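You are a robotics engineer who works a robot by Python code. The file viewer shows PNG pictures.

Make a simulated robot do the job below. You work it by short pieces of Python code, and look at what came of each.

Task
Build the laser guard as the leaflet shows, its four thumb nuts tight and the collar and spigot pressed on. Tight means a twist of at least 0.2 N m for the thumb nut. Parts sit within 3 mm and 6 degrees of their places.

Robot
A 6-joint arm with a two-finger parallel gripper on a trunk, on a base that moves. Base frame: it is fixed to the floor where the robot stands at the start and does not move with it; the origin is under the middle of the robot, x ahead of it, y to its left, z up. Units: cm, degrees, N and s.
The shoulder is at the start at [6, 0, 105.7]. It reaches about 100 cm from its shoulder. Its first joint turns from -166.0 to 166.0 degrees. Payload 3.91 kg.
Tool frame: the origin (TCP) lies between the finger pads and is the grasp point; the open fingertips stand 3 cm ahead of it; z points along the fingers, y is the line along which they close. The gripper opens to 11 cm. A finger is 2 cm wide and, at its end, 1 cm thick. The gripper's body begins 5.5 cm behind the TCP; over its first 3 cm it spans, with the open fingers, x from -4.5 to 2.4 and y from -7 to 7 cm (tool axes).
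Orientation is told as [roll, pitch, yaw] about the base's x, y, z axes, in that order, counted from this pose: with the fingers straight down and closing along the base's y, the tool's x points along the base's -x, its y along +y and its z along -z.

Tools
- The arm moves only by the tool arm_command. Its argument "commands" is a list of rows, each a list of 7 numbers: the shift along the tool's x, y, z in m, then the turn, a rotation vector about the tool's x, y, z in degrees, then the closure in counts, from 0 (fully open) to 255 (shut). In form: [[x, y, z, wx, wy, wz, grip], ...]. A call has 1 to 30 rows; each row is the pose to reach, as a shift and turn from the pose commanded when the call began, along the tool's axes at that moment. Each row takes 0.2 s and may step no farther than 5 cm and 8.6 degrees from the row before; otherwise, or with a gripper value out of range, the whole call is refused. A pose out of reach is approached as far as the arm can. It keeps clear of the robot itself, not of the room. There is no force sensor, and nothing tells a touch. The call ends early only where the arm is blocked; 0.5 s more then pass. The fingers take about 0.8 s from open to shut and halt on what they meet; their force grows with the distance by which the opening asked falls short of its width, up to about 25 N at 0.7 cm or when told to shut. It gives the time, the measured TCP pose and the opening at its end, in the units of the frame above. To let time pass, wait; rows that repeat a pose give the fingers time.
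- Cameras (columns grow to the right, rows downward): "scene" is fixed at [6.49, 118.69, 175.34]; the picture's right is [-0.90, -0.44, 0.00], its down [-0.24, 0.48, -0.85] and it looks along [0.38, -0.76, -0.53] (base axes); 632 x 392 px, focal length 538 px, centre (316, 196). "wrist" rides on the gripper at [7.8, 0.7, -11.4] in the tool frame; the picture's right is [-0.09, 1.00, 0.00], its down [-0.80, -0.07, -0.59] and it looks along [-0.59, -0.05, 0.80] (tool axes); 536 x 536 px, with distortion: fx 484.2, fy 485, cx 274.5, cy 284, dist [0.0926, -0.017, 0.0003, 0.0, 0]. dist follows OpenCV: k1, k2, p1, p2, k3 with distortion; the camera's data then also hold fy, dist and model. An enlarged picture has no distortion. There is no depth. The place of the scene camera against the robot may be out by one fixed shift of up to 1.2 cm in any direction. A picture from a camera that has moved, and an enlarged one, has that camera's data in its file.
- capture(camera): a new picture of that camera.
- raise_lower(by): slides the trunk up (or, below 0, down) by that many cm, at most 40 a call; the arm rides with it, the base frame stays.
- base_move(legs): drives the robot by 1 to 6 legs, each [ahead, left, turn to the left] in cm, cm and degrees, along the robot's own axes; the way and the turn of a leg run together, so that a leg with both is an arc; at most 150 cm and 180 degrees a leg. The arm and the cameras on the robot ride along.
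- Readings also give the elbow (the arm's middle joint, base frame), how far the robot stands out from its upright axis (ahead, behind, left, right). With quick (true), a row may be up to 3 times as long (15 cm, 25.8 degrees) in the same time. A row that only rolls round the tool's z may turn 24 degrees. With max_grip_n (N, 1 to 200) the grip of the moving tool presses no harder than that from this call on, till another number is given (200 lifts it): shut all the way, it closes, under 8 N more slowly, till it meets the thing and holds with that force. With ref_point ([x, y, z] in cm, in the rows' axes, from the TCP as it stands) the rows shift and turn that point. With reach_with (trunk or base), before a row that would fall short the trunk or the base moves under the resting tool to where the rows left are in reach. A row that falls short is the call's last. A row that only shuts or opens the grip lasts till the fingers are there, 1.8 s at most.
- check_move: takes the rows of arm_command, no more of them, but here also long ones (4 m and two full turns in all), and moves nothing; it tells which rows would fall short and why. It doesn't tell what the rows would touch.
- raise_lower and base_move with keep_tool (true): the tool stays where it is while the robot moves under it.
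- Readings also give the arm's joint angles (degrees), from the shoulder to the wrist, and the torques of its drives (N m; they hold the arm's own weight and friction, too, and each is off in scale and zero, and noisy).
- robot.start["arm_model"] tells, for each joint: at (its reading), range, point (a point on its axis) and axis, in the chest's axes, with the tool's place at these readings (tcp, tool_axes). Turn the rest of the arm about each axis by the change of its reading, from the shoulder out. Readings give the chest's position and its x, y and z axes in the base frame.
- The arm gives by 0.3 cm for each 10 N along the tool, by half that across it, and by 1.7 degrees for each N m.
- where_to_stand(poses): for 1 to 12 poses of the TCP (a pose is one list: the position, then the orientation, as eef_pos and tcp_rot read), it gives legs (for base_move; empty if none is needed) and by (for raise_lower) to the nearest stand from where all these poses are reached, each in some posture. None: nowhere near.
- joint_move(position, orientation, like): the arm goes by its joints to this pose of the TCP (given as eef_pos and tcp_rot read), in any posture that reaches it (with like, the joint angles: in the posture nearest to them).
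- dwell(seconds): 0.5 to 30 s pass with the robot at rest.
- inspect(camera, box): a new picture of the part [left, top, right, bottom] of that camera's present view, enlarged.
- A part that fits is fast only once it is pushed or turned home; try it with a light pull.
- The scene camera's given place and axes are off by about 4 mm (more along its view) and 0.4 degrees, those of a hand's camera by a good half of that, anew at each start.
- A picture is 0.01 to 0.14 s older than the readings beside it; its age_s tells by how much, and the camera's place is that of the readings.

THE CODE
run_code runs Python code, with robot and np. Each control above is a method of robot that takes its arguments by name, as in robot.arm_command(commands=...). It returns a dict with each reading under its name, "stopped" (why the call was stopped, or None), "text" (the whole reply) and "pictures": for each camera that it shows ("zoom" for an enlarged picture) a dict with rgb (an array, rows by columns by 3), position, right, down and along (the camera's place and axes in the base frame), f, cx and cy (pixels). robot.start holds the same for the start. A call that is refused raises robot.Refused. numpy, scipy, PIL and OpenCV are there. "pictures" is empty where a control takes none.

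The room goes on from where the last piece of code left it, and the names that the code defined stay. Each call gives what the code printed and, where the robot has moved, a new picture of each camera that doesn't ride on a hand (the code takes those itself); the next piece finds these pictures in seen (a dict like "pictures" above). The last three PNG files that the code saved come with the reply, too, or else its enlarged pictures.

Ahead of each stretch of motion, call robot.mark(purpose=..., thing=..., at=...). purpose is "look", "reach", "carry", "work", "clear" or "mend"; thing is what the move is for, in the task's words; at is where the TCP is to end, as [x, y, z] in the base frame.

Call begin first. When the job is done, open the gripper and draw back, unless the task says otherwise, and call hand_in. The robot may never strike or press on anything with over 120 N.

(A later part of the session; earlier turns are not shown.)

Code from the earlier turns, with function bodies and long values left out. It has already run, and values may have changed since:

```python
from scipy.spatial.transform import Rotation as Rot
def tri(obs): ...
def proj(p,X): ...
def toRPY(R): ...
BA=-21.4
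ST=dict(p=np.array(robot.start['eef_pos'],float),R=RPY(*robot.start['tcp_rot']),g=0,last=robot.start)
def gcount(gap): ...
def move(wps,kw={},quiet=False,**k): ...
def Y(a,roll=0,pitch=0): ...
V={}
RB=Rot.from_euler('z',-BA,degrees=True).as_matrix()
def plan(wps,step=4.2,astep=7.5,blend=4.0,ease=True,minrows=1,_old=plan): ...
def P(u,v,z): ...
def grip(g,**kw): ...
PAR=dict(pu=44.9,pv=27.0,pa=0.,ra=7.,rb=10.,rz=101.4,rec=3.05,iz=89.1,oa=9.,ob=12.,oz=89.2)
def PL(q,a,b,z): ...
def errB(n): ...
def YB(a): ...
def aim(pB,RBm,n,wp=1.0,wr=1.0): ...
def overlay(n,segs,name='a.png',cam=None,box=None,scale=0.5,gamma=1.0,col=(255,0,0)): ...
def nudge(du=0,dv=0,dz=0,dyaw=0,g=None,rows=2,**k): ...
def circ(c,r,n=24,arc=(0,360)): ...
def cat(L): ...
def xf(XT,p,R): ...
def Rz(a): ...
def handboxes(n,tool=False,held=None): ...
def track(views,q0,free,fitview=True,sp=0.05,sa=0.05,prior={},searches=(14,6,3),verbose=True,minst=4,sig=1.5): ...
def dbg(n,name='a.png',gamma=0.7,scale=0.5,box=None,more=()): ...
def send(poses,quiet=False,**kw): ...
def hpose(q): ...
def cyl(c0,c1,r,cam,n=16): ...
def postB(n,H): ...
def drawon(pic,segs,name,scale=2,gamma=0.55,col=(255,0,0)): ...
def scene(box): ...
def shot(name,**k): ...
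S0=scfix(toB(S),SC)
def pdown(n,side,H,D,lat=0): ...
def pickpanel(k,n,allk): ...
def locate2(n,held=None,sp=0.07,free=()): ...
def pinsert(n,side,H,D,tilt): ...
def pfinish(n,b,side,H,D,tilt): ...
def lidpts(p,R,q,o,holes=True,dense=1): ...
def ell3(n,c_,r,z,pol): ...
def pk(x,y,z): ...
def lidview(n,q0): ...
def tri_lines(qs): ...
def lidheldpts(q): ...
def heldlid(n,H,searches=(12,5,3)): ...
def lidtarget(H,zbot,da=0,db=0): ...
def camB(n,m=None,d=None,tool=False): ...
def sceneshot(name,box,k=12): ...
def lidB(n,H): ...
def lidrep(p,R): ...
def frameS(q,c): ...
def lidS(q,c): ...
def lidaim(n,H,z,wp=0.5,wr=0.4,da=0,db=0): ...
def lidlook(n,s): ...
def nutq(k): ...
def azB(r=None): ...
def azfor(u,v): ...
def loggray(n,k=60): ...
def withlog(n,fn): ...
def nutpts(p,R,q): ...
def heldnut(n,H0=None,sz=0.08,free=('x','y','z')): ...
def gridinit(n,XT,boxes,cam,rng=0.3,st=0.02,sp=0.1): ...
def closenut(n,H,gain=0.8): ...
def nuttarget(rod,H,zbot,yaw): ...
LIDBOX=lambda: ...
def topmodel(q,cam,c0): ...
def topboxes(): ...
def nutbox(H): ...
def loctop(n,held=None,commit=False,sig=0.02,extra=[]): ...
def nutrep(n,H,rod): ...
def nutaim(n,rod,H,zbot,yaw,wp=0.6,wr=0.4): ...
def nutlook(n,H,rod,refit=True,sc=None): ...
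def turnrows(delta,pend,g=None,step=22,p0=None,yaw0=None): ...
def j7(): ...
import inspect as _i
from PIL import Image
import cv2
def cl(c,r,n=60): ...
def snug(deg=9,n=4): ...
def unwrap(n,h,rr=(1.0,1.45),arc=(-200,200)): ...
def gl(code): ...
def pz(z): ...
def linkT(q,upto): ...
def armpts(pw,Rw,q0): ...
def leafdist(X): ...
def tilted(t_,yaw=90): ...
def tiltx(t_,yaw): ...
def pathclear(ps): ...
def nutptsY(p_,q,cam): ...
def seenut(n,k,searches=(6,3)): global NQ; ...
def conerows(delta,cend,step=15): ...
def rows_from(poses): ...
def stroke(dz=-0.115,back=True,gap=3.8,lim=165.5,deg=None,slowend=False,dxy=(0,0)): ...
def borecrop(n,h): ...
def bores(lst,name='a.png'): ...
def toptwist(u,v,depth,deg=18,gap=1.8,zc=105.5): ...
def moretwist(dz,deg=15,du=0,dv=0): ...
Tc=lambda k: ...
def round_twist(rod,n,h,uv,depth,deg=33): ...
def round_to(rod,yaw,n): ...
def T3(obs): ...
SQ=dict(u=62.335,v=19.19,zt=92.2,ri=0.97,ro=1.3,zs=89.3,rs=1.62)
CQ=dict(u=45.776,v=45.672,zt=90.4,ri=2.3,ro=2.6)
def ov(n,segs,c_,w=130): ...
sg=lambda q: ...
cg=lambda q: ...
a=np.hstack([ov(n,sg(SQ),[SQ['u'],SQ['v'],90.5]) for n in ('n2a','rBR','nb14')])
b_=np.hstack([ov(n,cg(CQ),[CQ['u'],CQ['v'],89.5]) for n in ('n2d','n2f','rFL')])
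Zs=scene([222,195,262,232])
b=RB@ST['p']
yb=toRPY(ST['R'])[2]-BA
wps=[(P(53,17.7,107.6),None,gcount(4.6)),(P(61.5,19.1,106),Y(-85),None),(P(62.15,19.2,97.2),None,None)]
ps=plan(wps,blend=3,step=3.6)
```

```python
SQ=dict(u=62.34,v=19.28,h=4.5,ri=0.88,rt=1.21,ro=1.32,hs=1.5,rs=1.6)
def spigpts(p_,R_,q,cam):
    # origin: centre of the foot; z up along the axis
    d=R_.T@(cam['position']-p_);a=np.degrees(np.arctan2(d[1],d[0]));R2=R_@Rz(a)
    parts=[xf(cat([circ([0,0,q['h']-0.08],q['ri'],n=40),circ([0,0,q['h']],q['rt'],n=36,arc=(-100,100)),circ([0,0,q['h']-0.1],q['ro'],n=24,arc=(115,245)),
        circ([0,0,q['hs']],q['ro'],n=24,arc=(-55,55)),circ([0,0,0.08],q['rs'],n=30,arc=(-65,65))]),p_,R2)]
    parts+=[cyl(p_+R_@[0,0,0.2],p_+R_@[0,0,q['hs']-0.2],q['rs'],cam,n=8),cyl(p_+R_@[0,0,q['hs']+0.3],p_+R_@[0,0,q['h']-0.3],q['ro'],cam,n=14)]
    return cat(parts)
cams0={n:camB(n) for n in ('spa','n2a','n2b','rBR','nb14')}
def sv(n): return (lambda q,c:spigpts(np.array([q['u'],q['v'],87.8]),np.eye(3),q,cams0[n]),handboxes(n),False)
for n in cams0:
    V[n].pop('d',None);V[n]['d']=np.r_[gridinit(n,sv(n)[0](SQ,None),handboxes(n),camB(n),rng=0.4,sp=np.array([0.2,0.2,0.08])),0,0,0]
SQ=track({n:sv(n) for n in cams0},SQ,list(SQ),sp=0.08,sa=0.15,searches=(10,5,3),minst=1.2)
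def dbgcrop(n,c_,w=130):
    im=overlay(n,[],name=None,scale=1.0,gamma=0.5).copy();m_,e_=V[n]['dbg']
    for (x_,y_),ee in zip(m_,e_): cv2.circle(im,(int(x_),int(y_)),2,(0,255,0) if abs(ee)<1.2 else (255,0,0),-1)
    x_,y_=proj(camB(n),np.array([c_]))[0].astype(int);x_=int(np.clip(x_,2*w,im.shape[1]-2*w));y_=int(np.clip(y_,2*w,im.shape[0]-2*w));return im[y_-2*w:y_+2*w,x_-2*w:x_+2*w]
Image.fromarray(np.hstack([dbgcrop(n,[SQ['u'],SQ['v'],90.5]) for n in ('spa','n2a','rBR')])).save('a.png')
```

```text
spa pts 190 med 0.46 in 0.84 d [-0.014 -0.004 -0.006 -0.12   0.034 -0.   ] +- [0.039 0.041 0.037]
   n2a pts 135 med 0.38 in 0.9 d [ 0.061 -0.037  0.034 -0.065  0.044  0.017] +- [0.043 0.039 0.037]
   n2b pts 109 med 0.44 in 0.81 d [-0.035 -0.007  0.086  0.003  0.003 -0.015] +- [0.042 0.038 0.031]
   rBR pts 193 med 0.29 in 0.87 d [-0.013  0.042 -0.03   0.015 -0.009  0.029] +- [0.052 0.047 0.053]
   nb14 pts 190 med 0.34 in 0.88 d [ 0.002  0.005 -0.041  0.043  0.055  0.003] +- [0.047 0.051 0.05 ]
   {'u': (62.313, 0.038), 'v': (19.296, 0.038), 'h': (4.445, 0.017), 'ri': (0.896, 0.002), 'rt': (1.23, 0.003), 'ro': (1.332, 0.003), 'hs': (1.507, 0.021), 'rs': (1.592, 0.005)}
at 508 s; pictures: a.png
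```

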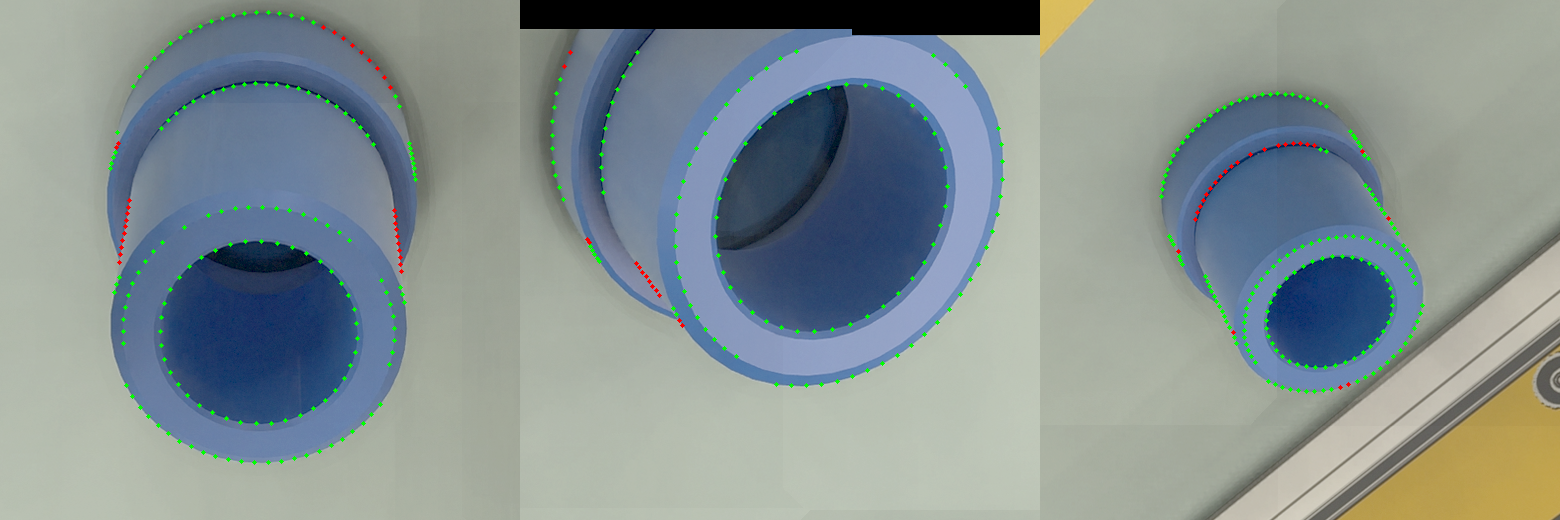

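```python
p_,R_=aim([SQ['u'],SQ['v'],92.7],YB(-85),'spa',wp=0.9,wr=0.4)
r=move([(p_,R_,None)],step=2.0);shot('spb');print(errB('spb')[0])
def heldspig(n,H0,sz=0.08,free=('x','y','z'),sr=None):
    H0=dict(H0);c0=camB(n,tool=True);hb=handboxes(n,tool=True);f=lambda q,c:spigpts(*hpose(q),SQ,c0)
    d=gridinit(n,f(H0,None),hb,c0,rng=0.4,st=0.02,sp=np.array([0.3,0.3,sz]));h=dict(H0);h['x']-=d[0];h['y']-=d[1];h['z']-=d[2]
    pr={'z':(H0['z'],sz)}
    for k in ('rx','ry'):
        if k in free: pr[k]=(H0[k],sr or 1.0)
    return track({n:(f,hb,True)},h,list(free),fitview=False,searches=(5,3),minst=1.2,prior=pr)
HS_=heldspig('spb',dict(x=0,y=0,z=4.9,rx=0,ry=0,rz=0),sz=0.12);dbg('spb',gamma=0.55)
```

```text
t 508.8 B [62.14 19.23 92.76] rpy [-0.1, -0.1, -106.3] gap 4.66 | meas-cmd [-0.05 -0.06  0.03] [-0.21  0.12  0.09] stopped None
   q [23.0, 49.4, 0.0, 74.2, -0.2, 56.4, 83.4] tq [-0.81, -15.67, 0.56, -5.11, -0.67, 0.05, 0.04]
[ 0.06107778 -0.09573596  0.00399161]
   spb pts 194 med 0.68 in 0.72
   {'x': (0.054, 0.009), 'y': (0.093, 0.003), 'z': (4.927, 0.018)}
at 509 s; pictures: scene, a.png
```

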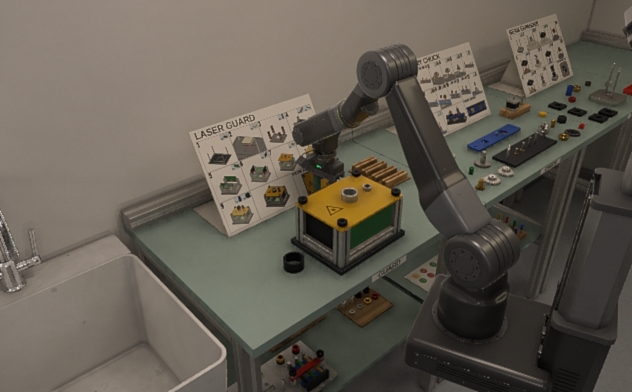

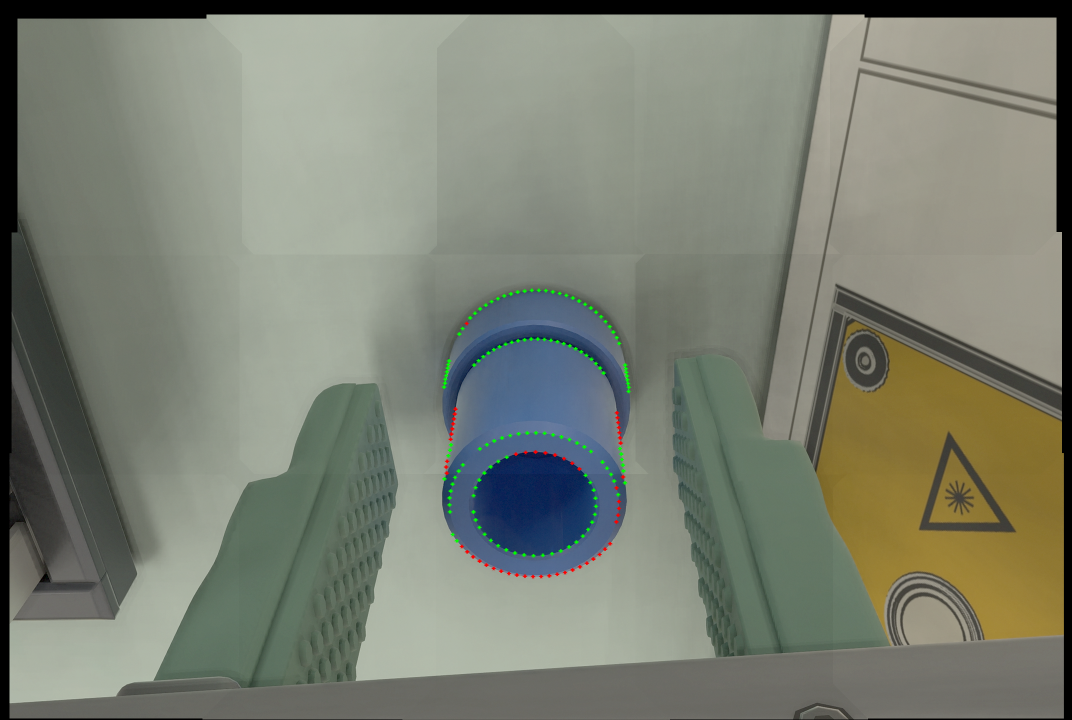

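```python
r=grip(255);assert 2.4<r['finger_gap']<2.8
HS_['y']=0.0
SB=PL(PAR,PAR['lda'],PAR['ldb']-6.8,100.8);BB=PL(PAR,PAR['lda'],PAR['ldb'],100.8);print(SB,BB)
def parttarget(c_,H,zfoot,yaw):
    hp,hR=hpose(H);Rt=YB(yaw)@Rot.from_rotvec([H['rx'],H['ry'],H['rz']],degrees=True).as_matrix().T;return np.array([c_[0],c_[1],zfoot])-Rt@hp,Rt
pt,Rt=parttarget(SB,HS_,103.4,-85)
robot.mark(purpose='carry',thing='spigot',at=(RB.T@parttarget(SB,HS_,100.8,-85)[0]).tolist())
wps=[(P(62.2,19.3,105.5),None,None),(P(57,19.8,110),None,None),(P(pt[0]+0.3,pt[1],109.8),None,None),(RB.T@(pt-[0.12,-0.05,0]),RB.T@Rt,None)]
ps=plan(wps,blend=4);print([tuple(np.round(RB@p_,1).tolist()) for p_,_,_ in ps])
r=send(ps)
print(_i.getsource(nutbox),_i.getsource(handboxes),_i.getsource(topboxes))
shot('spc');HS_=heldspig('spc',HS_,sz=0.05,free=('x','y','z','ry'),sr=0.5);dbg('spc',gamma=0.55)
```

```text
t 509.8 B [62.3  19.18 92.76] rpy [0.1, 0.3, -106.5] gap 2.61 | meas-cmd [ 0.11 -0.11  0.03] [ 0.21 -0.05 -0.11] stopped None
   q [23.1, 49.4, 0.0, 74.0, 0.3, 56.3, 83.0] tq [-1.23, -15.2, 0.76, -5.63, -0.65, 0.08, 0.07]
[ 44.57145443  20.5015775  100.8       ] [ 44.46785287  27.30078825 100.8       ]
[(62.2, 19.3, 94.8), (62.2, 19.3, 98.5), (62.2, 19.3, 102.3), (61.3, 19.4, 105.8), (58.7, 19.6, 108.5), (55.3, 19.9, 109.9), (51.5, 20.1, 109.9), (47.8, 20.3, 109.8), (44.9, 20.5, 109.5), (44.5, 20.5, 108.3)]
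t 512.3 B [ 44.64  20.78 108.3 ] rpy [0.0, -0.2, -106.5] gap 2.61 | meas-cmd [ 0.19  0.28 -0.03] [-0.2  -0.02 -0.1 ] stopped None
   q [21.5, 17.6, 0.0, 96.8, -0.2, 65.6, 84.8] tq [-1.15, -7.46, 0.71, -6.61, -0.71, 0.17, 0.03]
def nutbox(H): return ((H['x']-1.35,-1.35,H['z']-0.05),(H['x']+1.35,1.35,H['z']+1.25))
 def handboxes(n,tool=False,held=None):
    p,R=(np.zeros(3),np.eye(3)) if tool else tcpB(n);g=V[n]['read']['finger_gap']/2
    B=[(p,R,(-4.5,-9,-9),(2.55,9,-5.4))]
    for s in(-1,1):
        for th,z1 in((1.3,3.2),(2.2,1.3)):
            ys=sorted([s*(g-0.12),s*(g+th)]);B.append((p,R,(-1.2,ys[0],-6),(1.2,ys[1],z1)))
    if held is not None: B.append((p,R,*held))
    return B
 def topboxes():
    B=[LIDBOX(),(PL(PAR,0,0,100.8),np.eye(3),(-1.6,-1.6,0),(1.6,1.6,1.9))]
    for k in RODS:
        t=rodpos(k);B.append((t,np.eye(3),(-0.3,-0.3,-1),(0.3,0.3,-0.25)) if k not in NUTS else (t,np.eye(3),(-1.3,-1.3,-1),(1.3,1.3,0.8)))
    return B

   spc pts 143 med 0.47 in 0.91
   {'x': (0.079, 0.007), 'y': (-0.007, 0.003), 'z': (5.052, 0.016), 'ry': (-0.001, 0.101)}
at 512 s; pictures: scene, a.png
```

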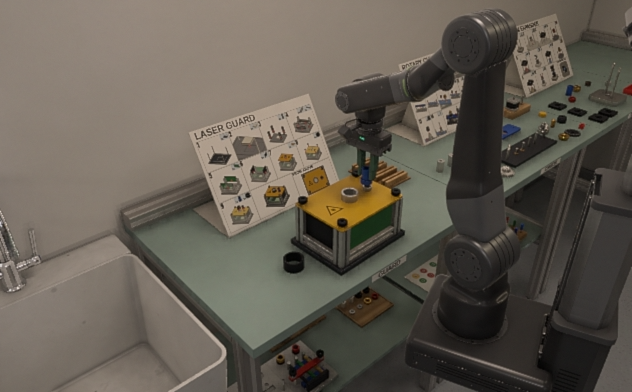

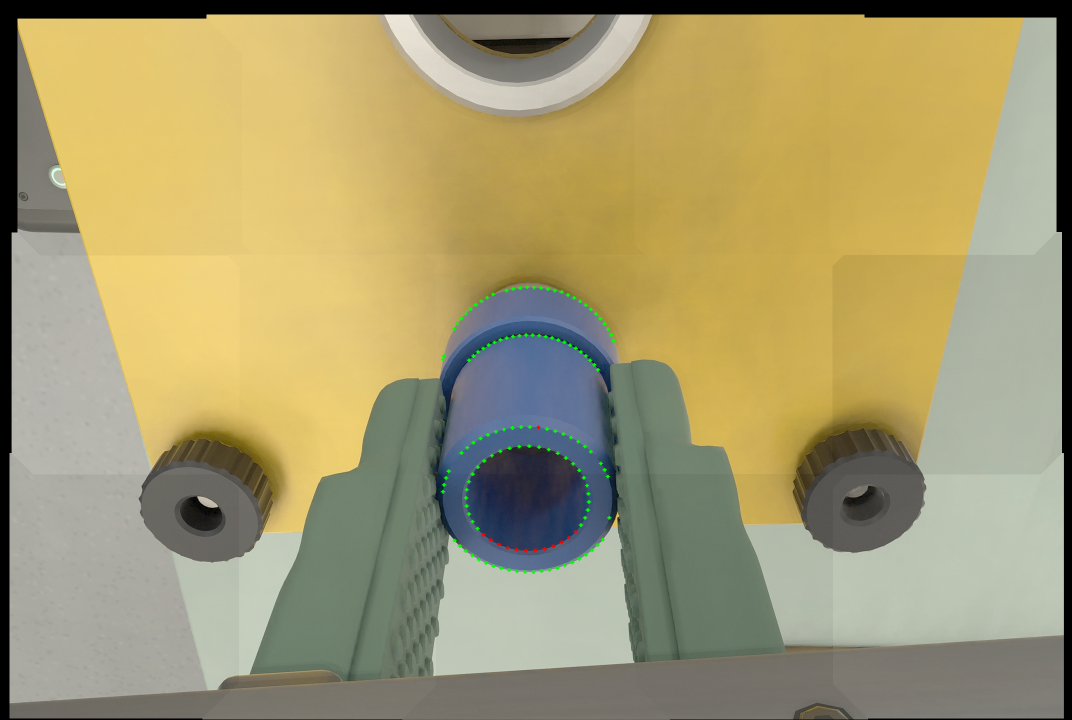

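```python
def spigbox(H): return ((H['x']-1.7,-1.7,H['z']-4.5),(H['x']+1.7,1.7,H['z']+0.05))
def partrep(n,H,c_,ztop):
    p_,R_=postB(n,H);f=p_-[c_[0],c_[1],ztop];print('   foot - boss top',np.round(f,3),'tilt',np.round(R_[:2,2]*57.3,2),'err',np.round(errB(n)[0],3));return f
def spigscene(name='b.png',foot=None):
    c=proj(S0,SB+[0,0,2])[0];Zs=scene([c[0]-26,c[1]-18,c[0]+26,c[1]+14])
    sgs=[cl([SB[0],SB[1],102.03],1.175),cl([SB[0],SB[1],100.8],1.175)]
    if foot is not None: sgs+=[cl(foot,SQ['rs'])]
    drawon(Zs,sgs,name,gamma=0.55,scale=2)
m=[V['spc']['dbg']];loctop('spc',spigbox(HS_));f_=partrep('spc',HS_,SB,102.03);dbg('spc',gamma=0.55,more=m);spigscene(foot=postB('spc',HS_)[0])
```

```text
spc pts 66 med 0.15 in 1.0 d [ 0.013  0.041 -0.107 -0.005 -0.027  0.004] +- [0.021 0.02  0.006]
   {'lda': (0.052, 0.019), 'ldb': (0.016, 0.019), 'la': (0.033, 0.054)}
   foot - boss top [0.072 0.35  1.049] tilt [0.01 0.17] err [ 0.202  0.291 -0.196]
at 512 s; pictures: a.png, b.png
```

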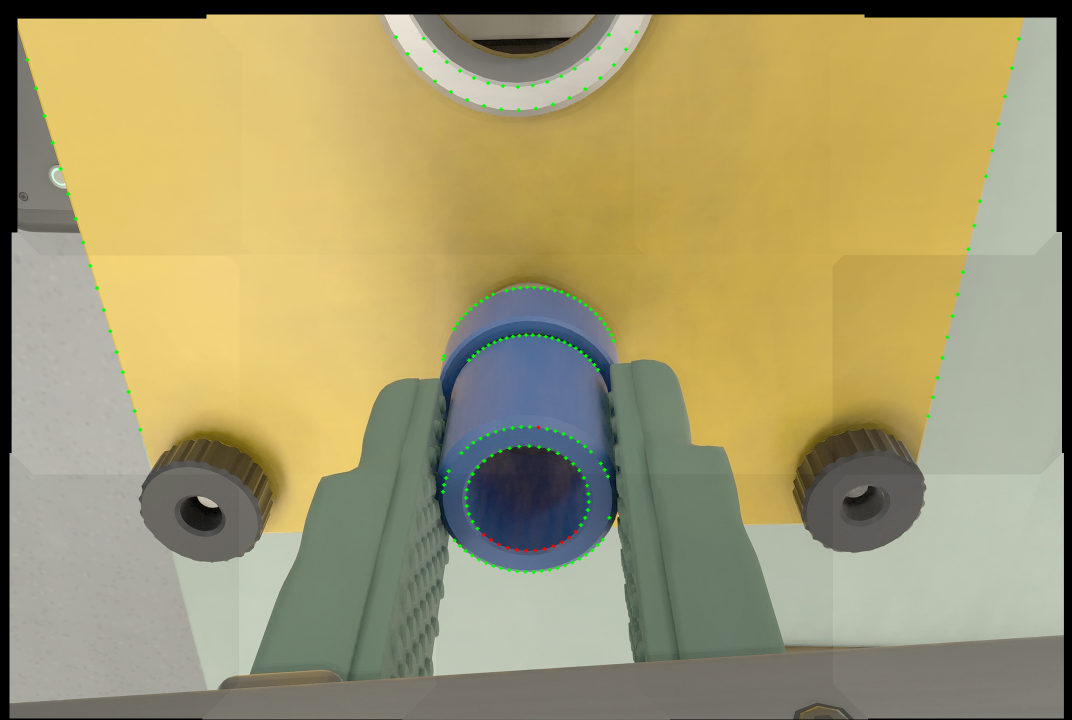

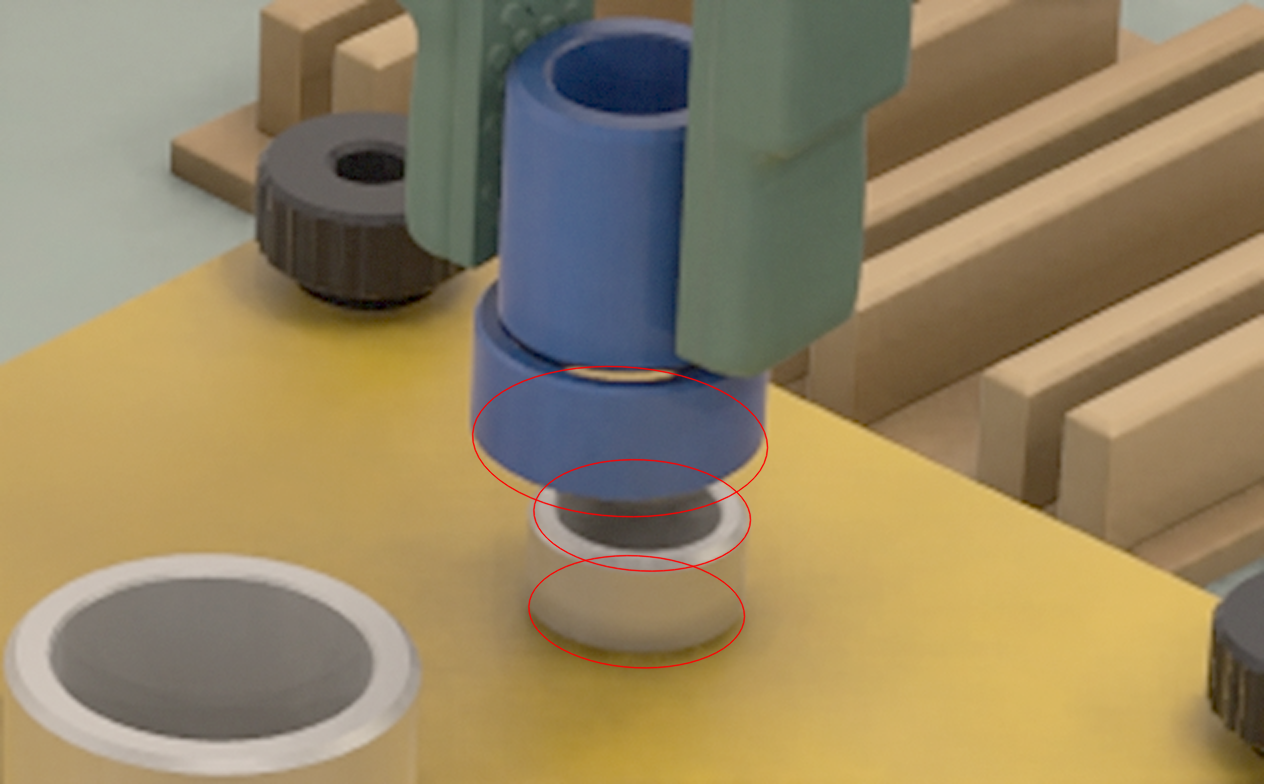

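```python
def partaim(n,c_,H,zfoot,yaw,wp=0.85,wr=0.4):
    pt,Rt=parttarget(c_,H,zfoot,yaw);p_,R_=aim(pt,Rt,n,wp=wp,wr=wr);return p_,R_,None
def spiglook(n,H,sz=0.05):
    shot(n);H=heldspig(n,H,sz=sz,free=('x','y','z','ry'),sr=0.5);m=[V[n]['dbg']];loctop(n,spigbox(H));f=partrep(n,H,SB,102.03);dbg(n,gamma=0.55,more=m);spigscene();return H,f
r=move([partaim('spc',SB,HS_,102.25,-85)],step=0.6);HS_,f_=spiglook('spd',HS_)
```

```text
t 513.4 B [ 44.45  20.12 107.44] rpy [0.0, -0.2, -106.4] gap 2.61 | meas-cmd [ 0.04 -0.06 -0.03] [-0.27 -0.01 -0.01] stopped None
   q [22.3, 18.2, 0.0, 97.6, -0.1, 64.1, 84.0] tq [-0.9, -7.92, 0.53, -6.32, -0.77, -0.02, 0.04]
   spd pts 145 med 0.41 in 0.84
   {'x': (0.071, 0.006), 'y': (-0.009, 0.003), 'z': (5.07, 0.015), 'ry': (0.038, 0.099)}
   spd pts 54 med 0.11 in 1.0 d [ 0.049  0.067 -0.145 -0.003 -0.017  0.003] +- [0.021 0.02  0.006]
   {'lda': (0.049, 0.019), 'ldb': (0.014, 0.019), 'la': (0.03, 0.056)}
   foot - boss top [-0.054 -0.197  0.227] tilt [-0.06  0.07] err [ 0.113  0.067 -0.142]
at 513 s; pictures: scene, a.png, b.png
```

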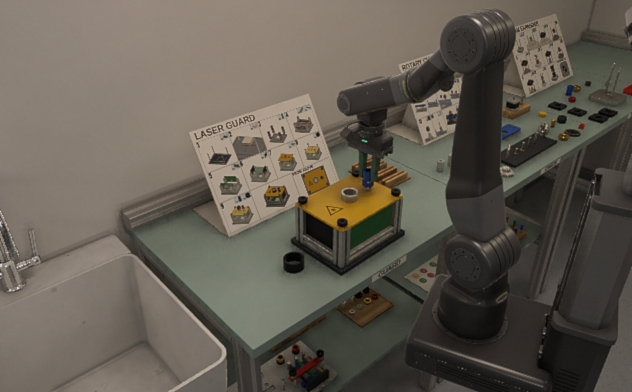

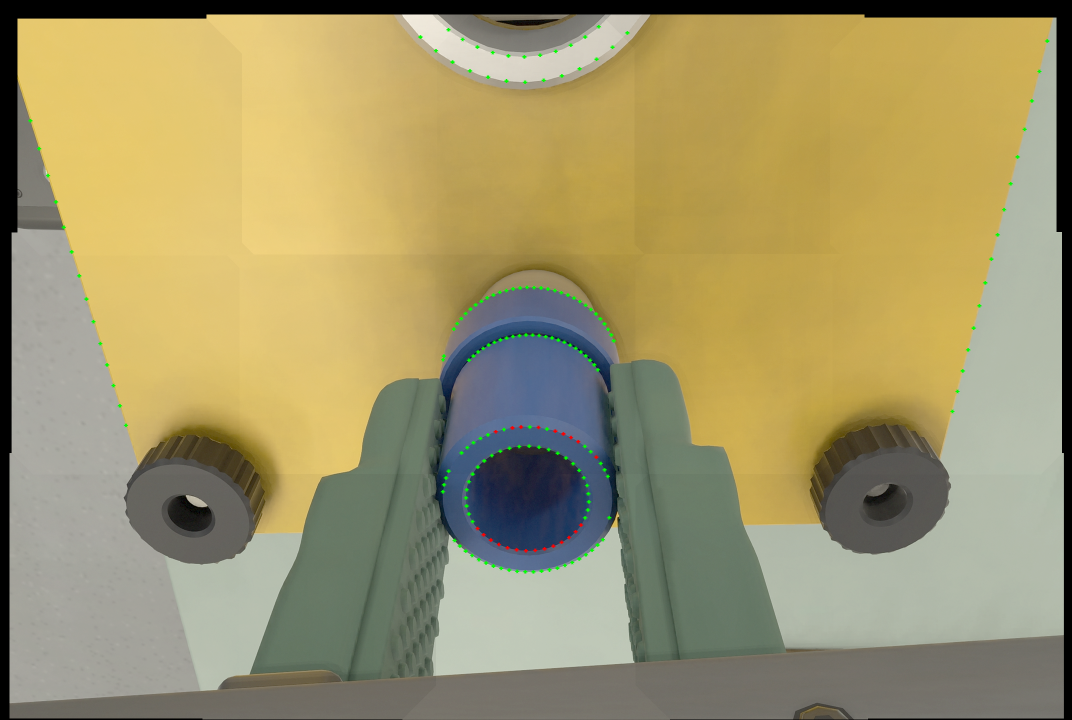

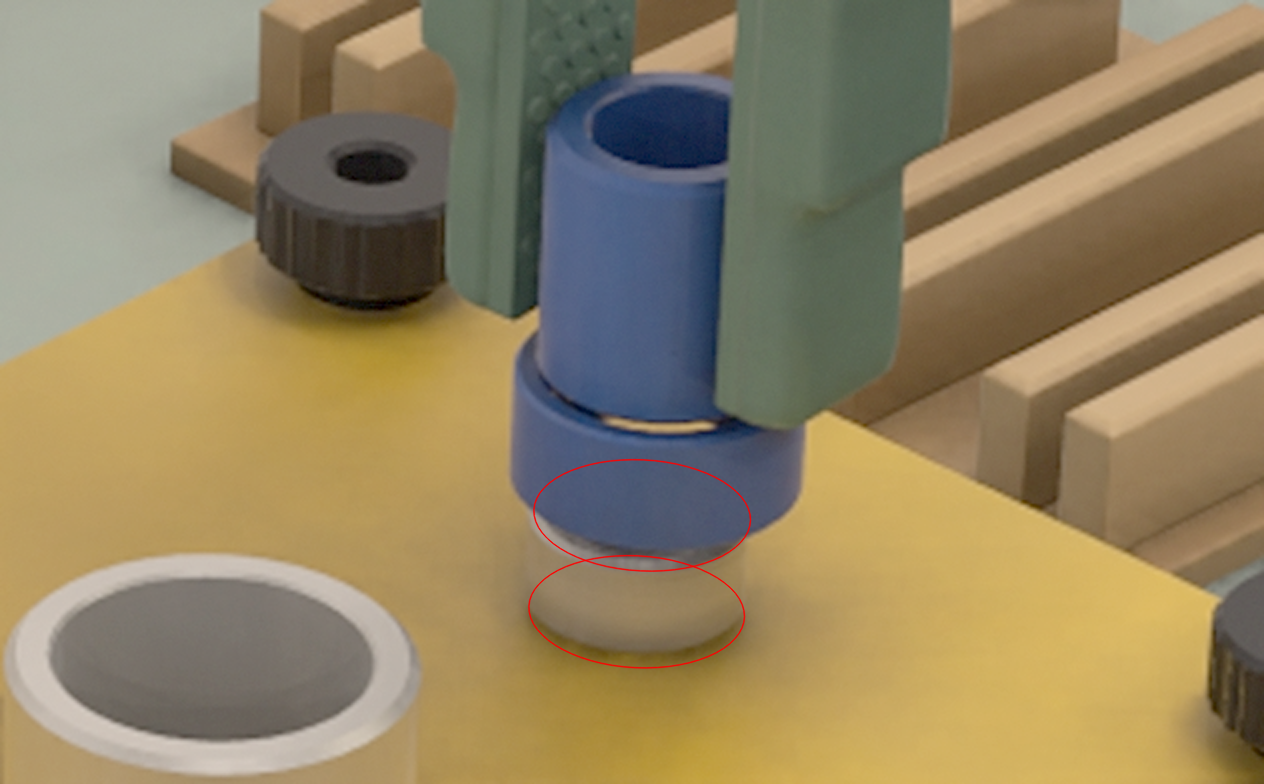

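```python
r=nudge(0.05,0.18,-0.12,rows=2);HS_,f_=spiglook('spe',HS_)
```

```text
t 514.0 B [ 44.5   20.37 107.33] rpy [0.0, -0.2, -106.5] gap 2.61 | meas-cmd [ 0.03  0.01 -0.02] [-0.27 -0.01 -0.11] stopped None
   q [22.0, 18.3, 0.0, 97.6, -0.2, 64.1, 84.3] tq [-1.39, -7.2, 0.72, -6.21, -0.75, 0.05, 0.08]
   spe pts 145 med 0.39 in 0.81
   {'x': (0.071, 0.006), 'y': (-0.009, 0.003), 'z': (5.073, 0.015), 'ry': (0.067, 0.102)}
   spe pts 57 med 0.19 in 1.0 d [ 0.004  0.031 -0.041  0.001 -0.043  0.026] +- [0.021 0.02  0.006]
   {'lda': (0.053, 0.019), 'ldb': (0.016, 0.019), 'la': (-0.021, 0.056)}
   foot - boss top [-0.026 -0.071  0.167] tilt [0.01 0.1 ] err [ 0.097  0.019 -0.079]
at 514 s; pictures: scene, a.png, b.png
```

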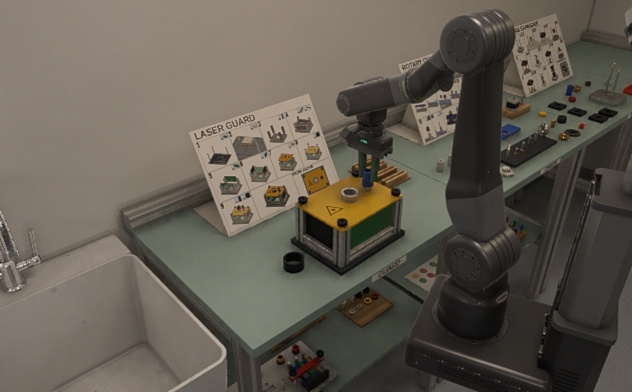

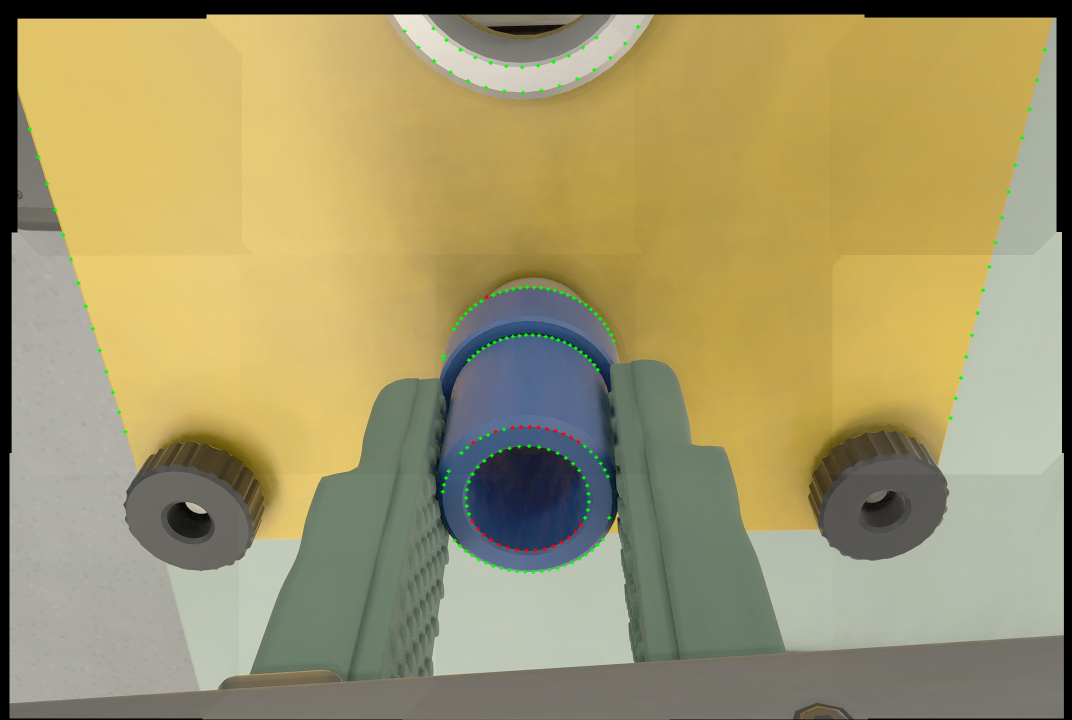

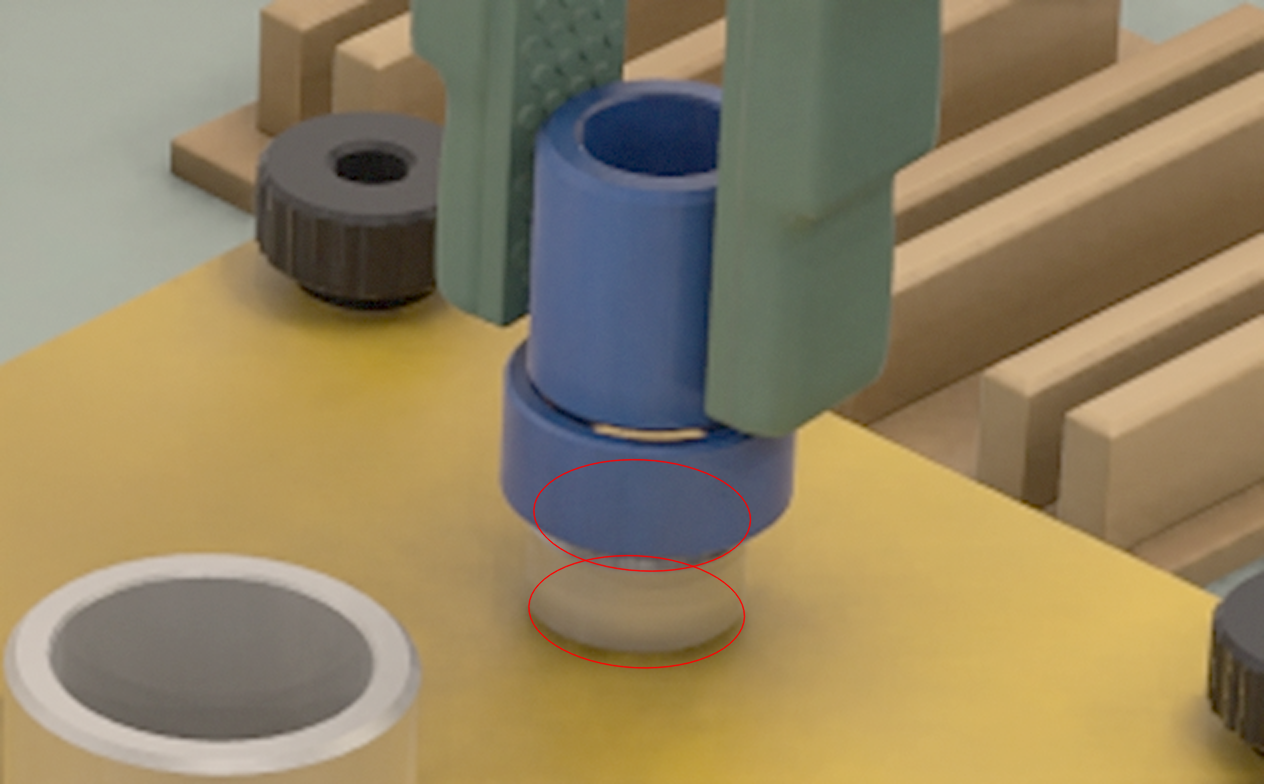

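```python
robot.mark(purpose='work',thing='spigot',at=(ST['p']+[0,0,-1.5]).tolist())
p0=ST['p'].copy();Rr=ST['R'].copy()
r=send([(p0+P(0.01,0.07,-z_),Rr,255) for z_ in (0.2,0.5,0.85,1.2,1.5)]);HS_,f_=spiglook('spf',HS_,sz=0.15)
```

```text
t 515.5 B [ 44.65  20.38 105.88] rpy [0.0, 0.1, -106.4] gap 2.61 | meas-cmd [ 0.18 -0.05  0.03] [ 0.03  0.01 -0.01] stopped None
   q [22.2, 19.5, 0.0, 98.7, 0.1, 61.7, 84.0] tq [-0.89, -7.25, 0.53, -5.37, -0.61, 0.66, 0.04]
   spf pts 146 med 0.36 in 0.83
   {'x': (0.08, 0.007), 'y': (-0.009, 0.003), 'z': (5.074, 0.016), 'ry': (0.184, 0.108)}
   spf pts 54 med 0.19 in 1.0 d [-0.028  0.033 -0.042 -0.004 -0.006  0.008] +- [0.02  0.019 0.006]
   {'lda': (0.056, 0.019), 'ldb': (0.016, 0.019), 'la': (0.029, 0.056)}
   foot - boss top [ 0.01  -0.009 -1.267] tilt [-0.04 -0.3 ] err [ 0.119 -0.022 -0.013]
at 515 s; pictures: scene, a.png, b.png
```

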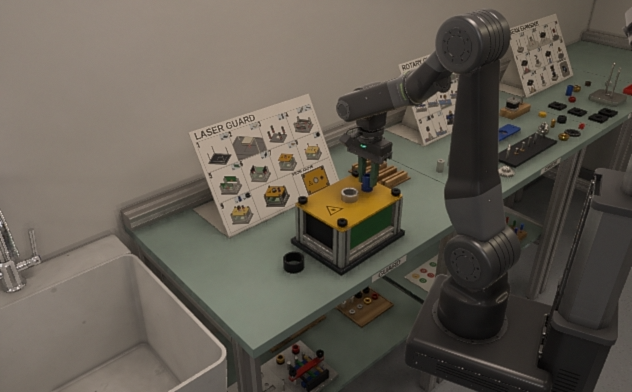

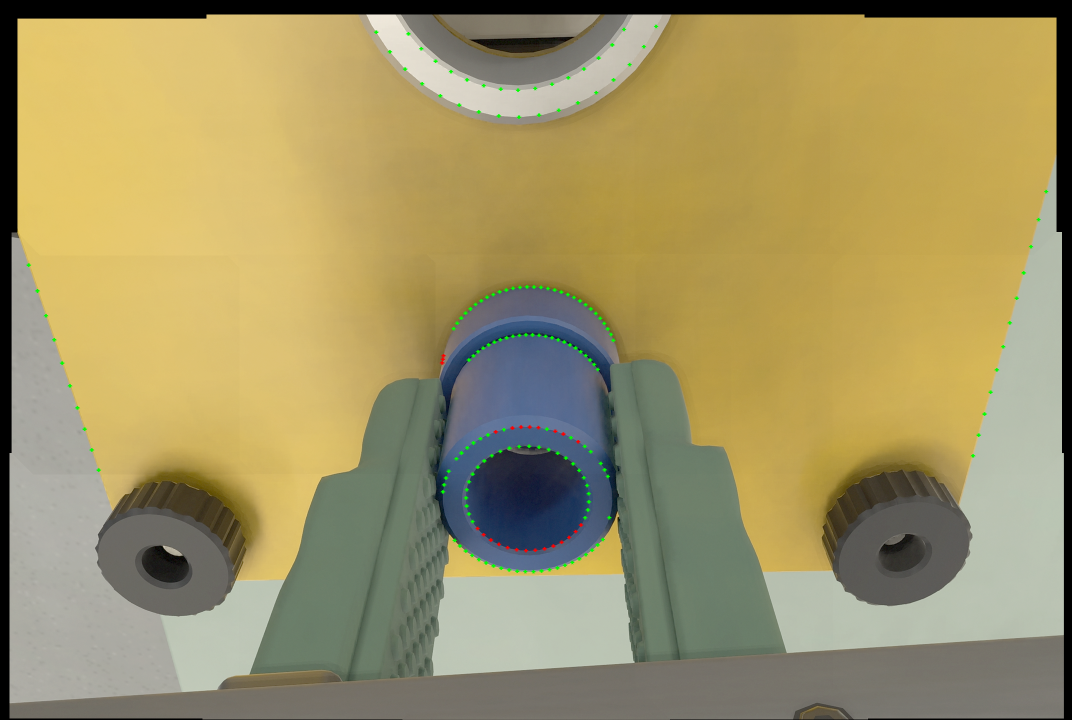

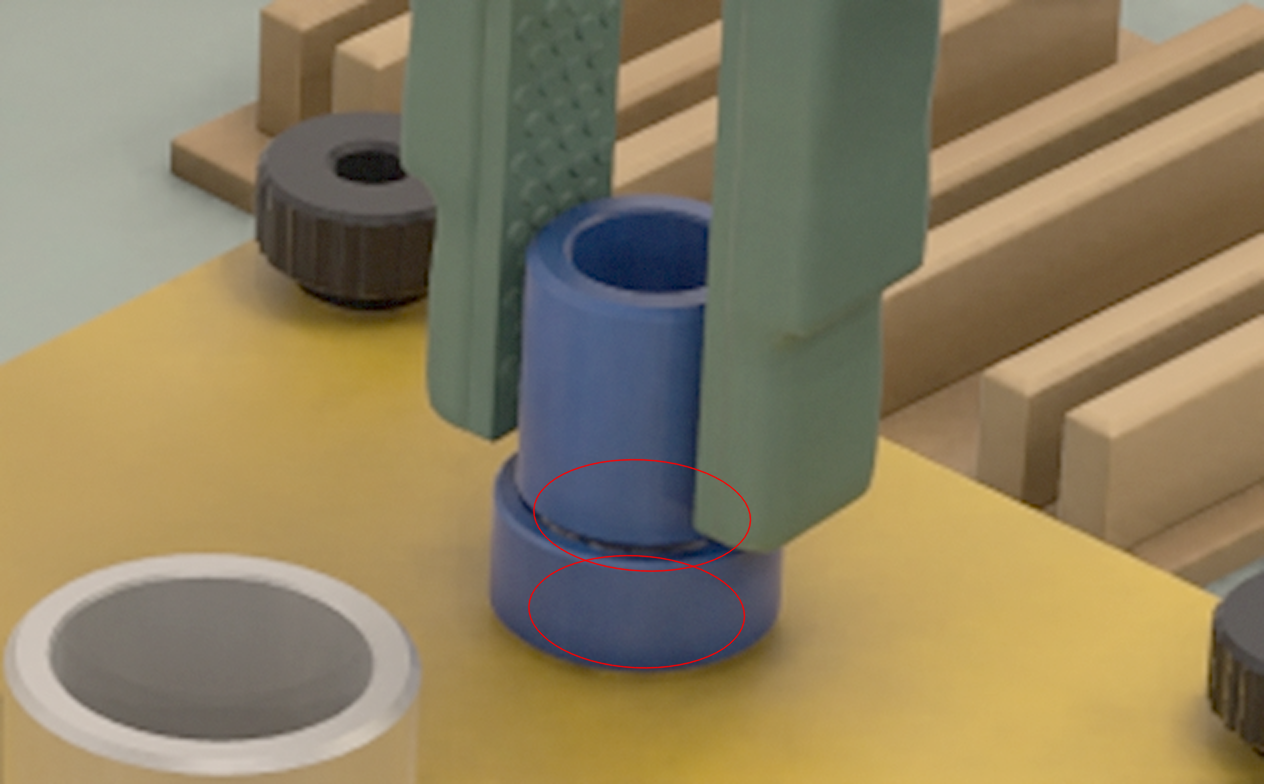

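```python
p0=ST['p'].copy()
r=send([(p0+P(0,0,-z_),Rr,255) for z_ in (0.4,0.9,1.4,1.5)]);HS_,f_=spiglook('spg',HS_,sz=0.2)
```

```text
t 516.6 B [ 44.57  20.39 105.47] rpy [0.2, -0.1, -106.4] gap 2.65 | meas-cmd [ 0.1  -0.04  1.12] [-0.15 -0.21 -0.01] stopped None
   q [22.1, 20.1, 0.0, 98.9, 0.0, 60.9, 84.0] tq [-1.03, 1.01, 0.54, 0.77, 0.61, 0.19, 0.03]
   spg pts 147 med 0.4 in 0.77
   {'x': (0.07, 0.007), 'y': (-0.003, 0.003), 'z': (4.686, 0.015), 'ry': (0.277, 0.114)}
   spg pts 52 med 0.17 in 1.0 d [-0.044  0.091 -0.103 -0.003  0.029 -0.021] +- [0.02  0.019 0.006]
   {'lda': (0.057, 0.019), 'ldb': (0.011, 0.019), 'la': (0.105, 0.056)}
   foot - boss top [ 0.019 -0.02  -1.278] tilt [-0.12 -0.29] err [ 0.113 -0.016  1.089]
at 517 s; pictures: scene, a.png, b.png
```

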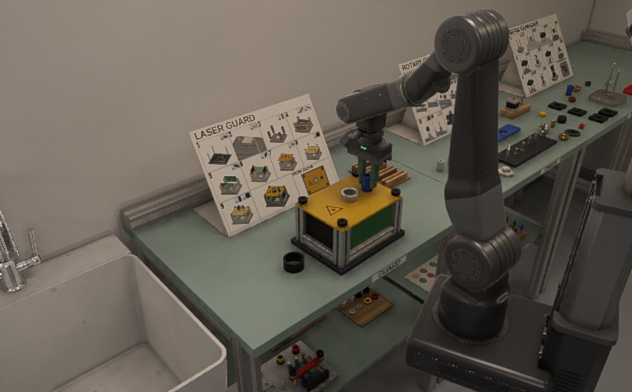

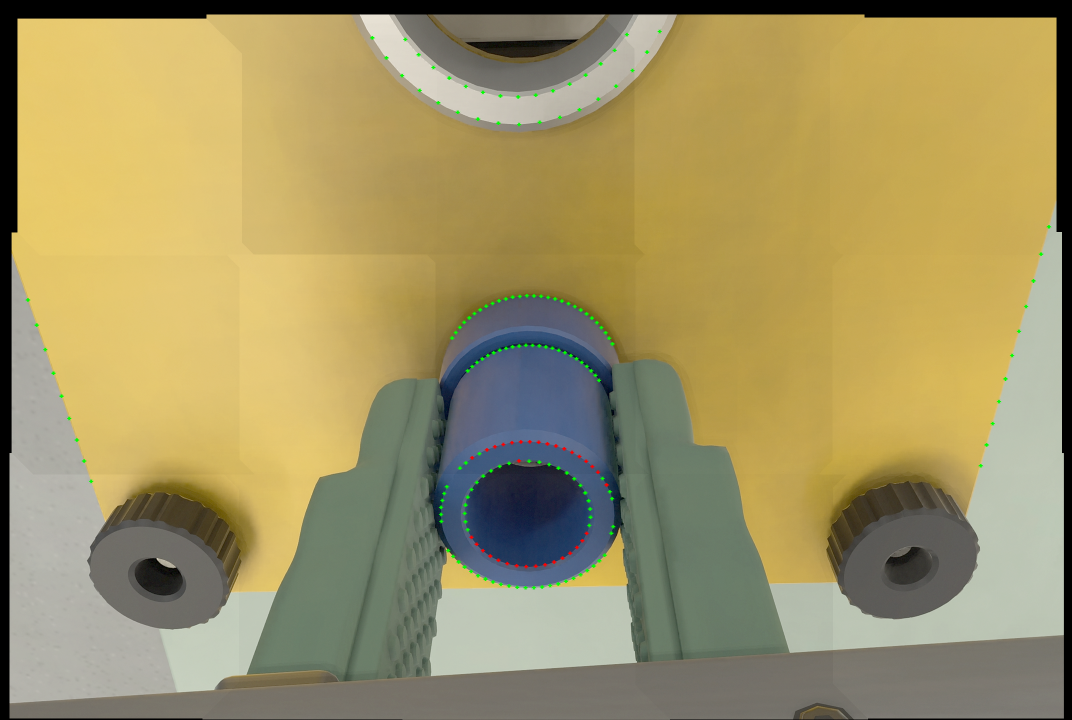

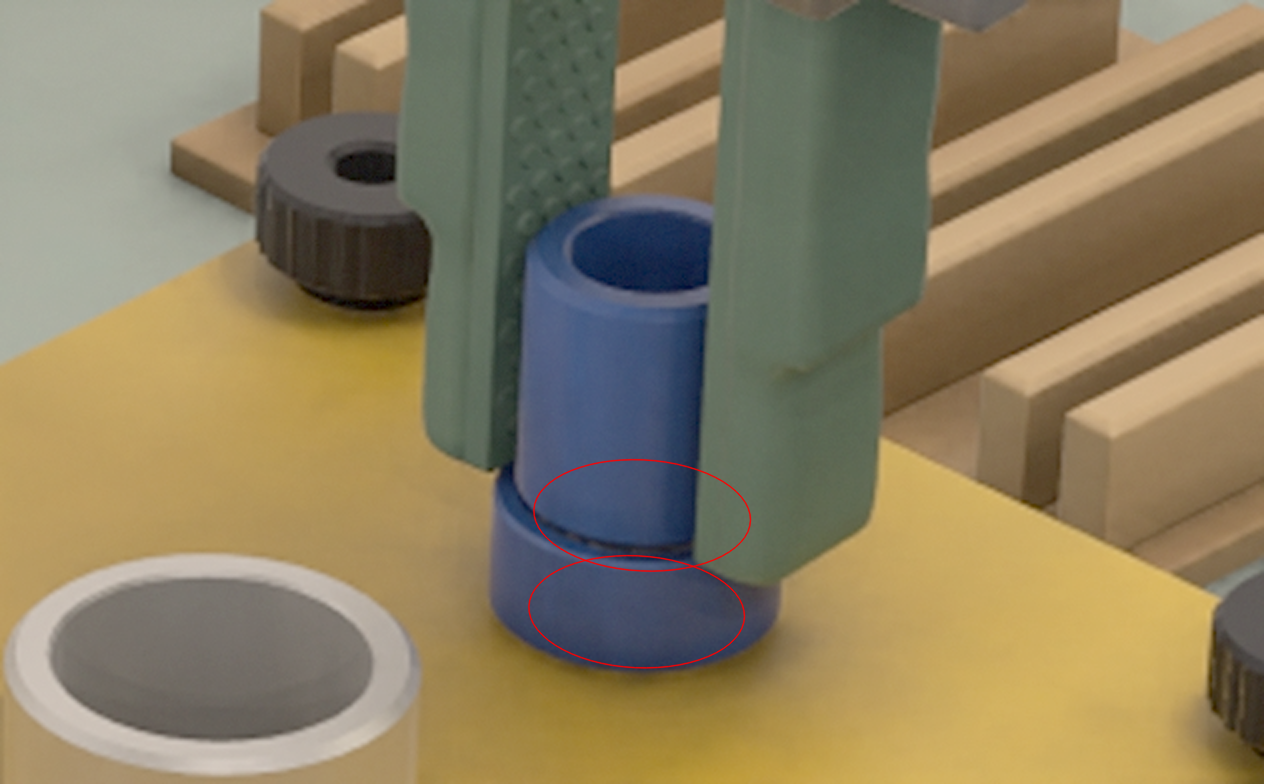

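```python
p0=ST['p'].copy()
r=send([(p0+P(0,0,z_),Rr,255) for z_ in (0.6,1.15,1.45,1.5)]);HS_,f_=spiglook('sph',HS_,sz=0.2)
```

```text
t 517.8 B [ 44.48  20.38 105.94] rpy [0.0, 0.1, -106.3] gap 2.62 | meas-cmd [ 0.   -0.04  0.09] [0.03 0.01 0.09] stopped None
   q [22.2, 19.4, 0.0, 98.8, 0.1, 61.7, 83.9] tq [-0.69, -7.92, 0.51, -5.41, -0.77, 0.25, 0.03]
   sph pts 144 med 0.37 in 0.79
   {'x': (0.072, 0.007), 'y': (-0.013, 0.003), 'z': (4.685, 0.014), 'ry': (0.293, 0.1)}
   sph pts 53 med 0.16 in 1.0 d [ 0.009  0.031 -0.169 -0.003  0.006 -0.007] +- [0.02  0.019 0.006]
   {'lda': (0.053, 0.019), 'ldb': (0.016, 0.019), 'la': (0.062, 0.056)}
   foot - boss top [-0.024 -0.041 -0.97 ] tilt [-0.02 -0.4 ] err [ 0.089 -0.045 -0.104]
at 518 s; pictures: scene, a.png, b.png
```

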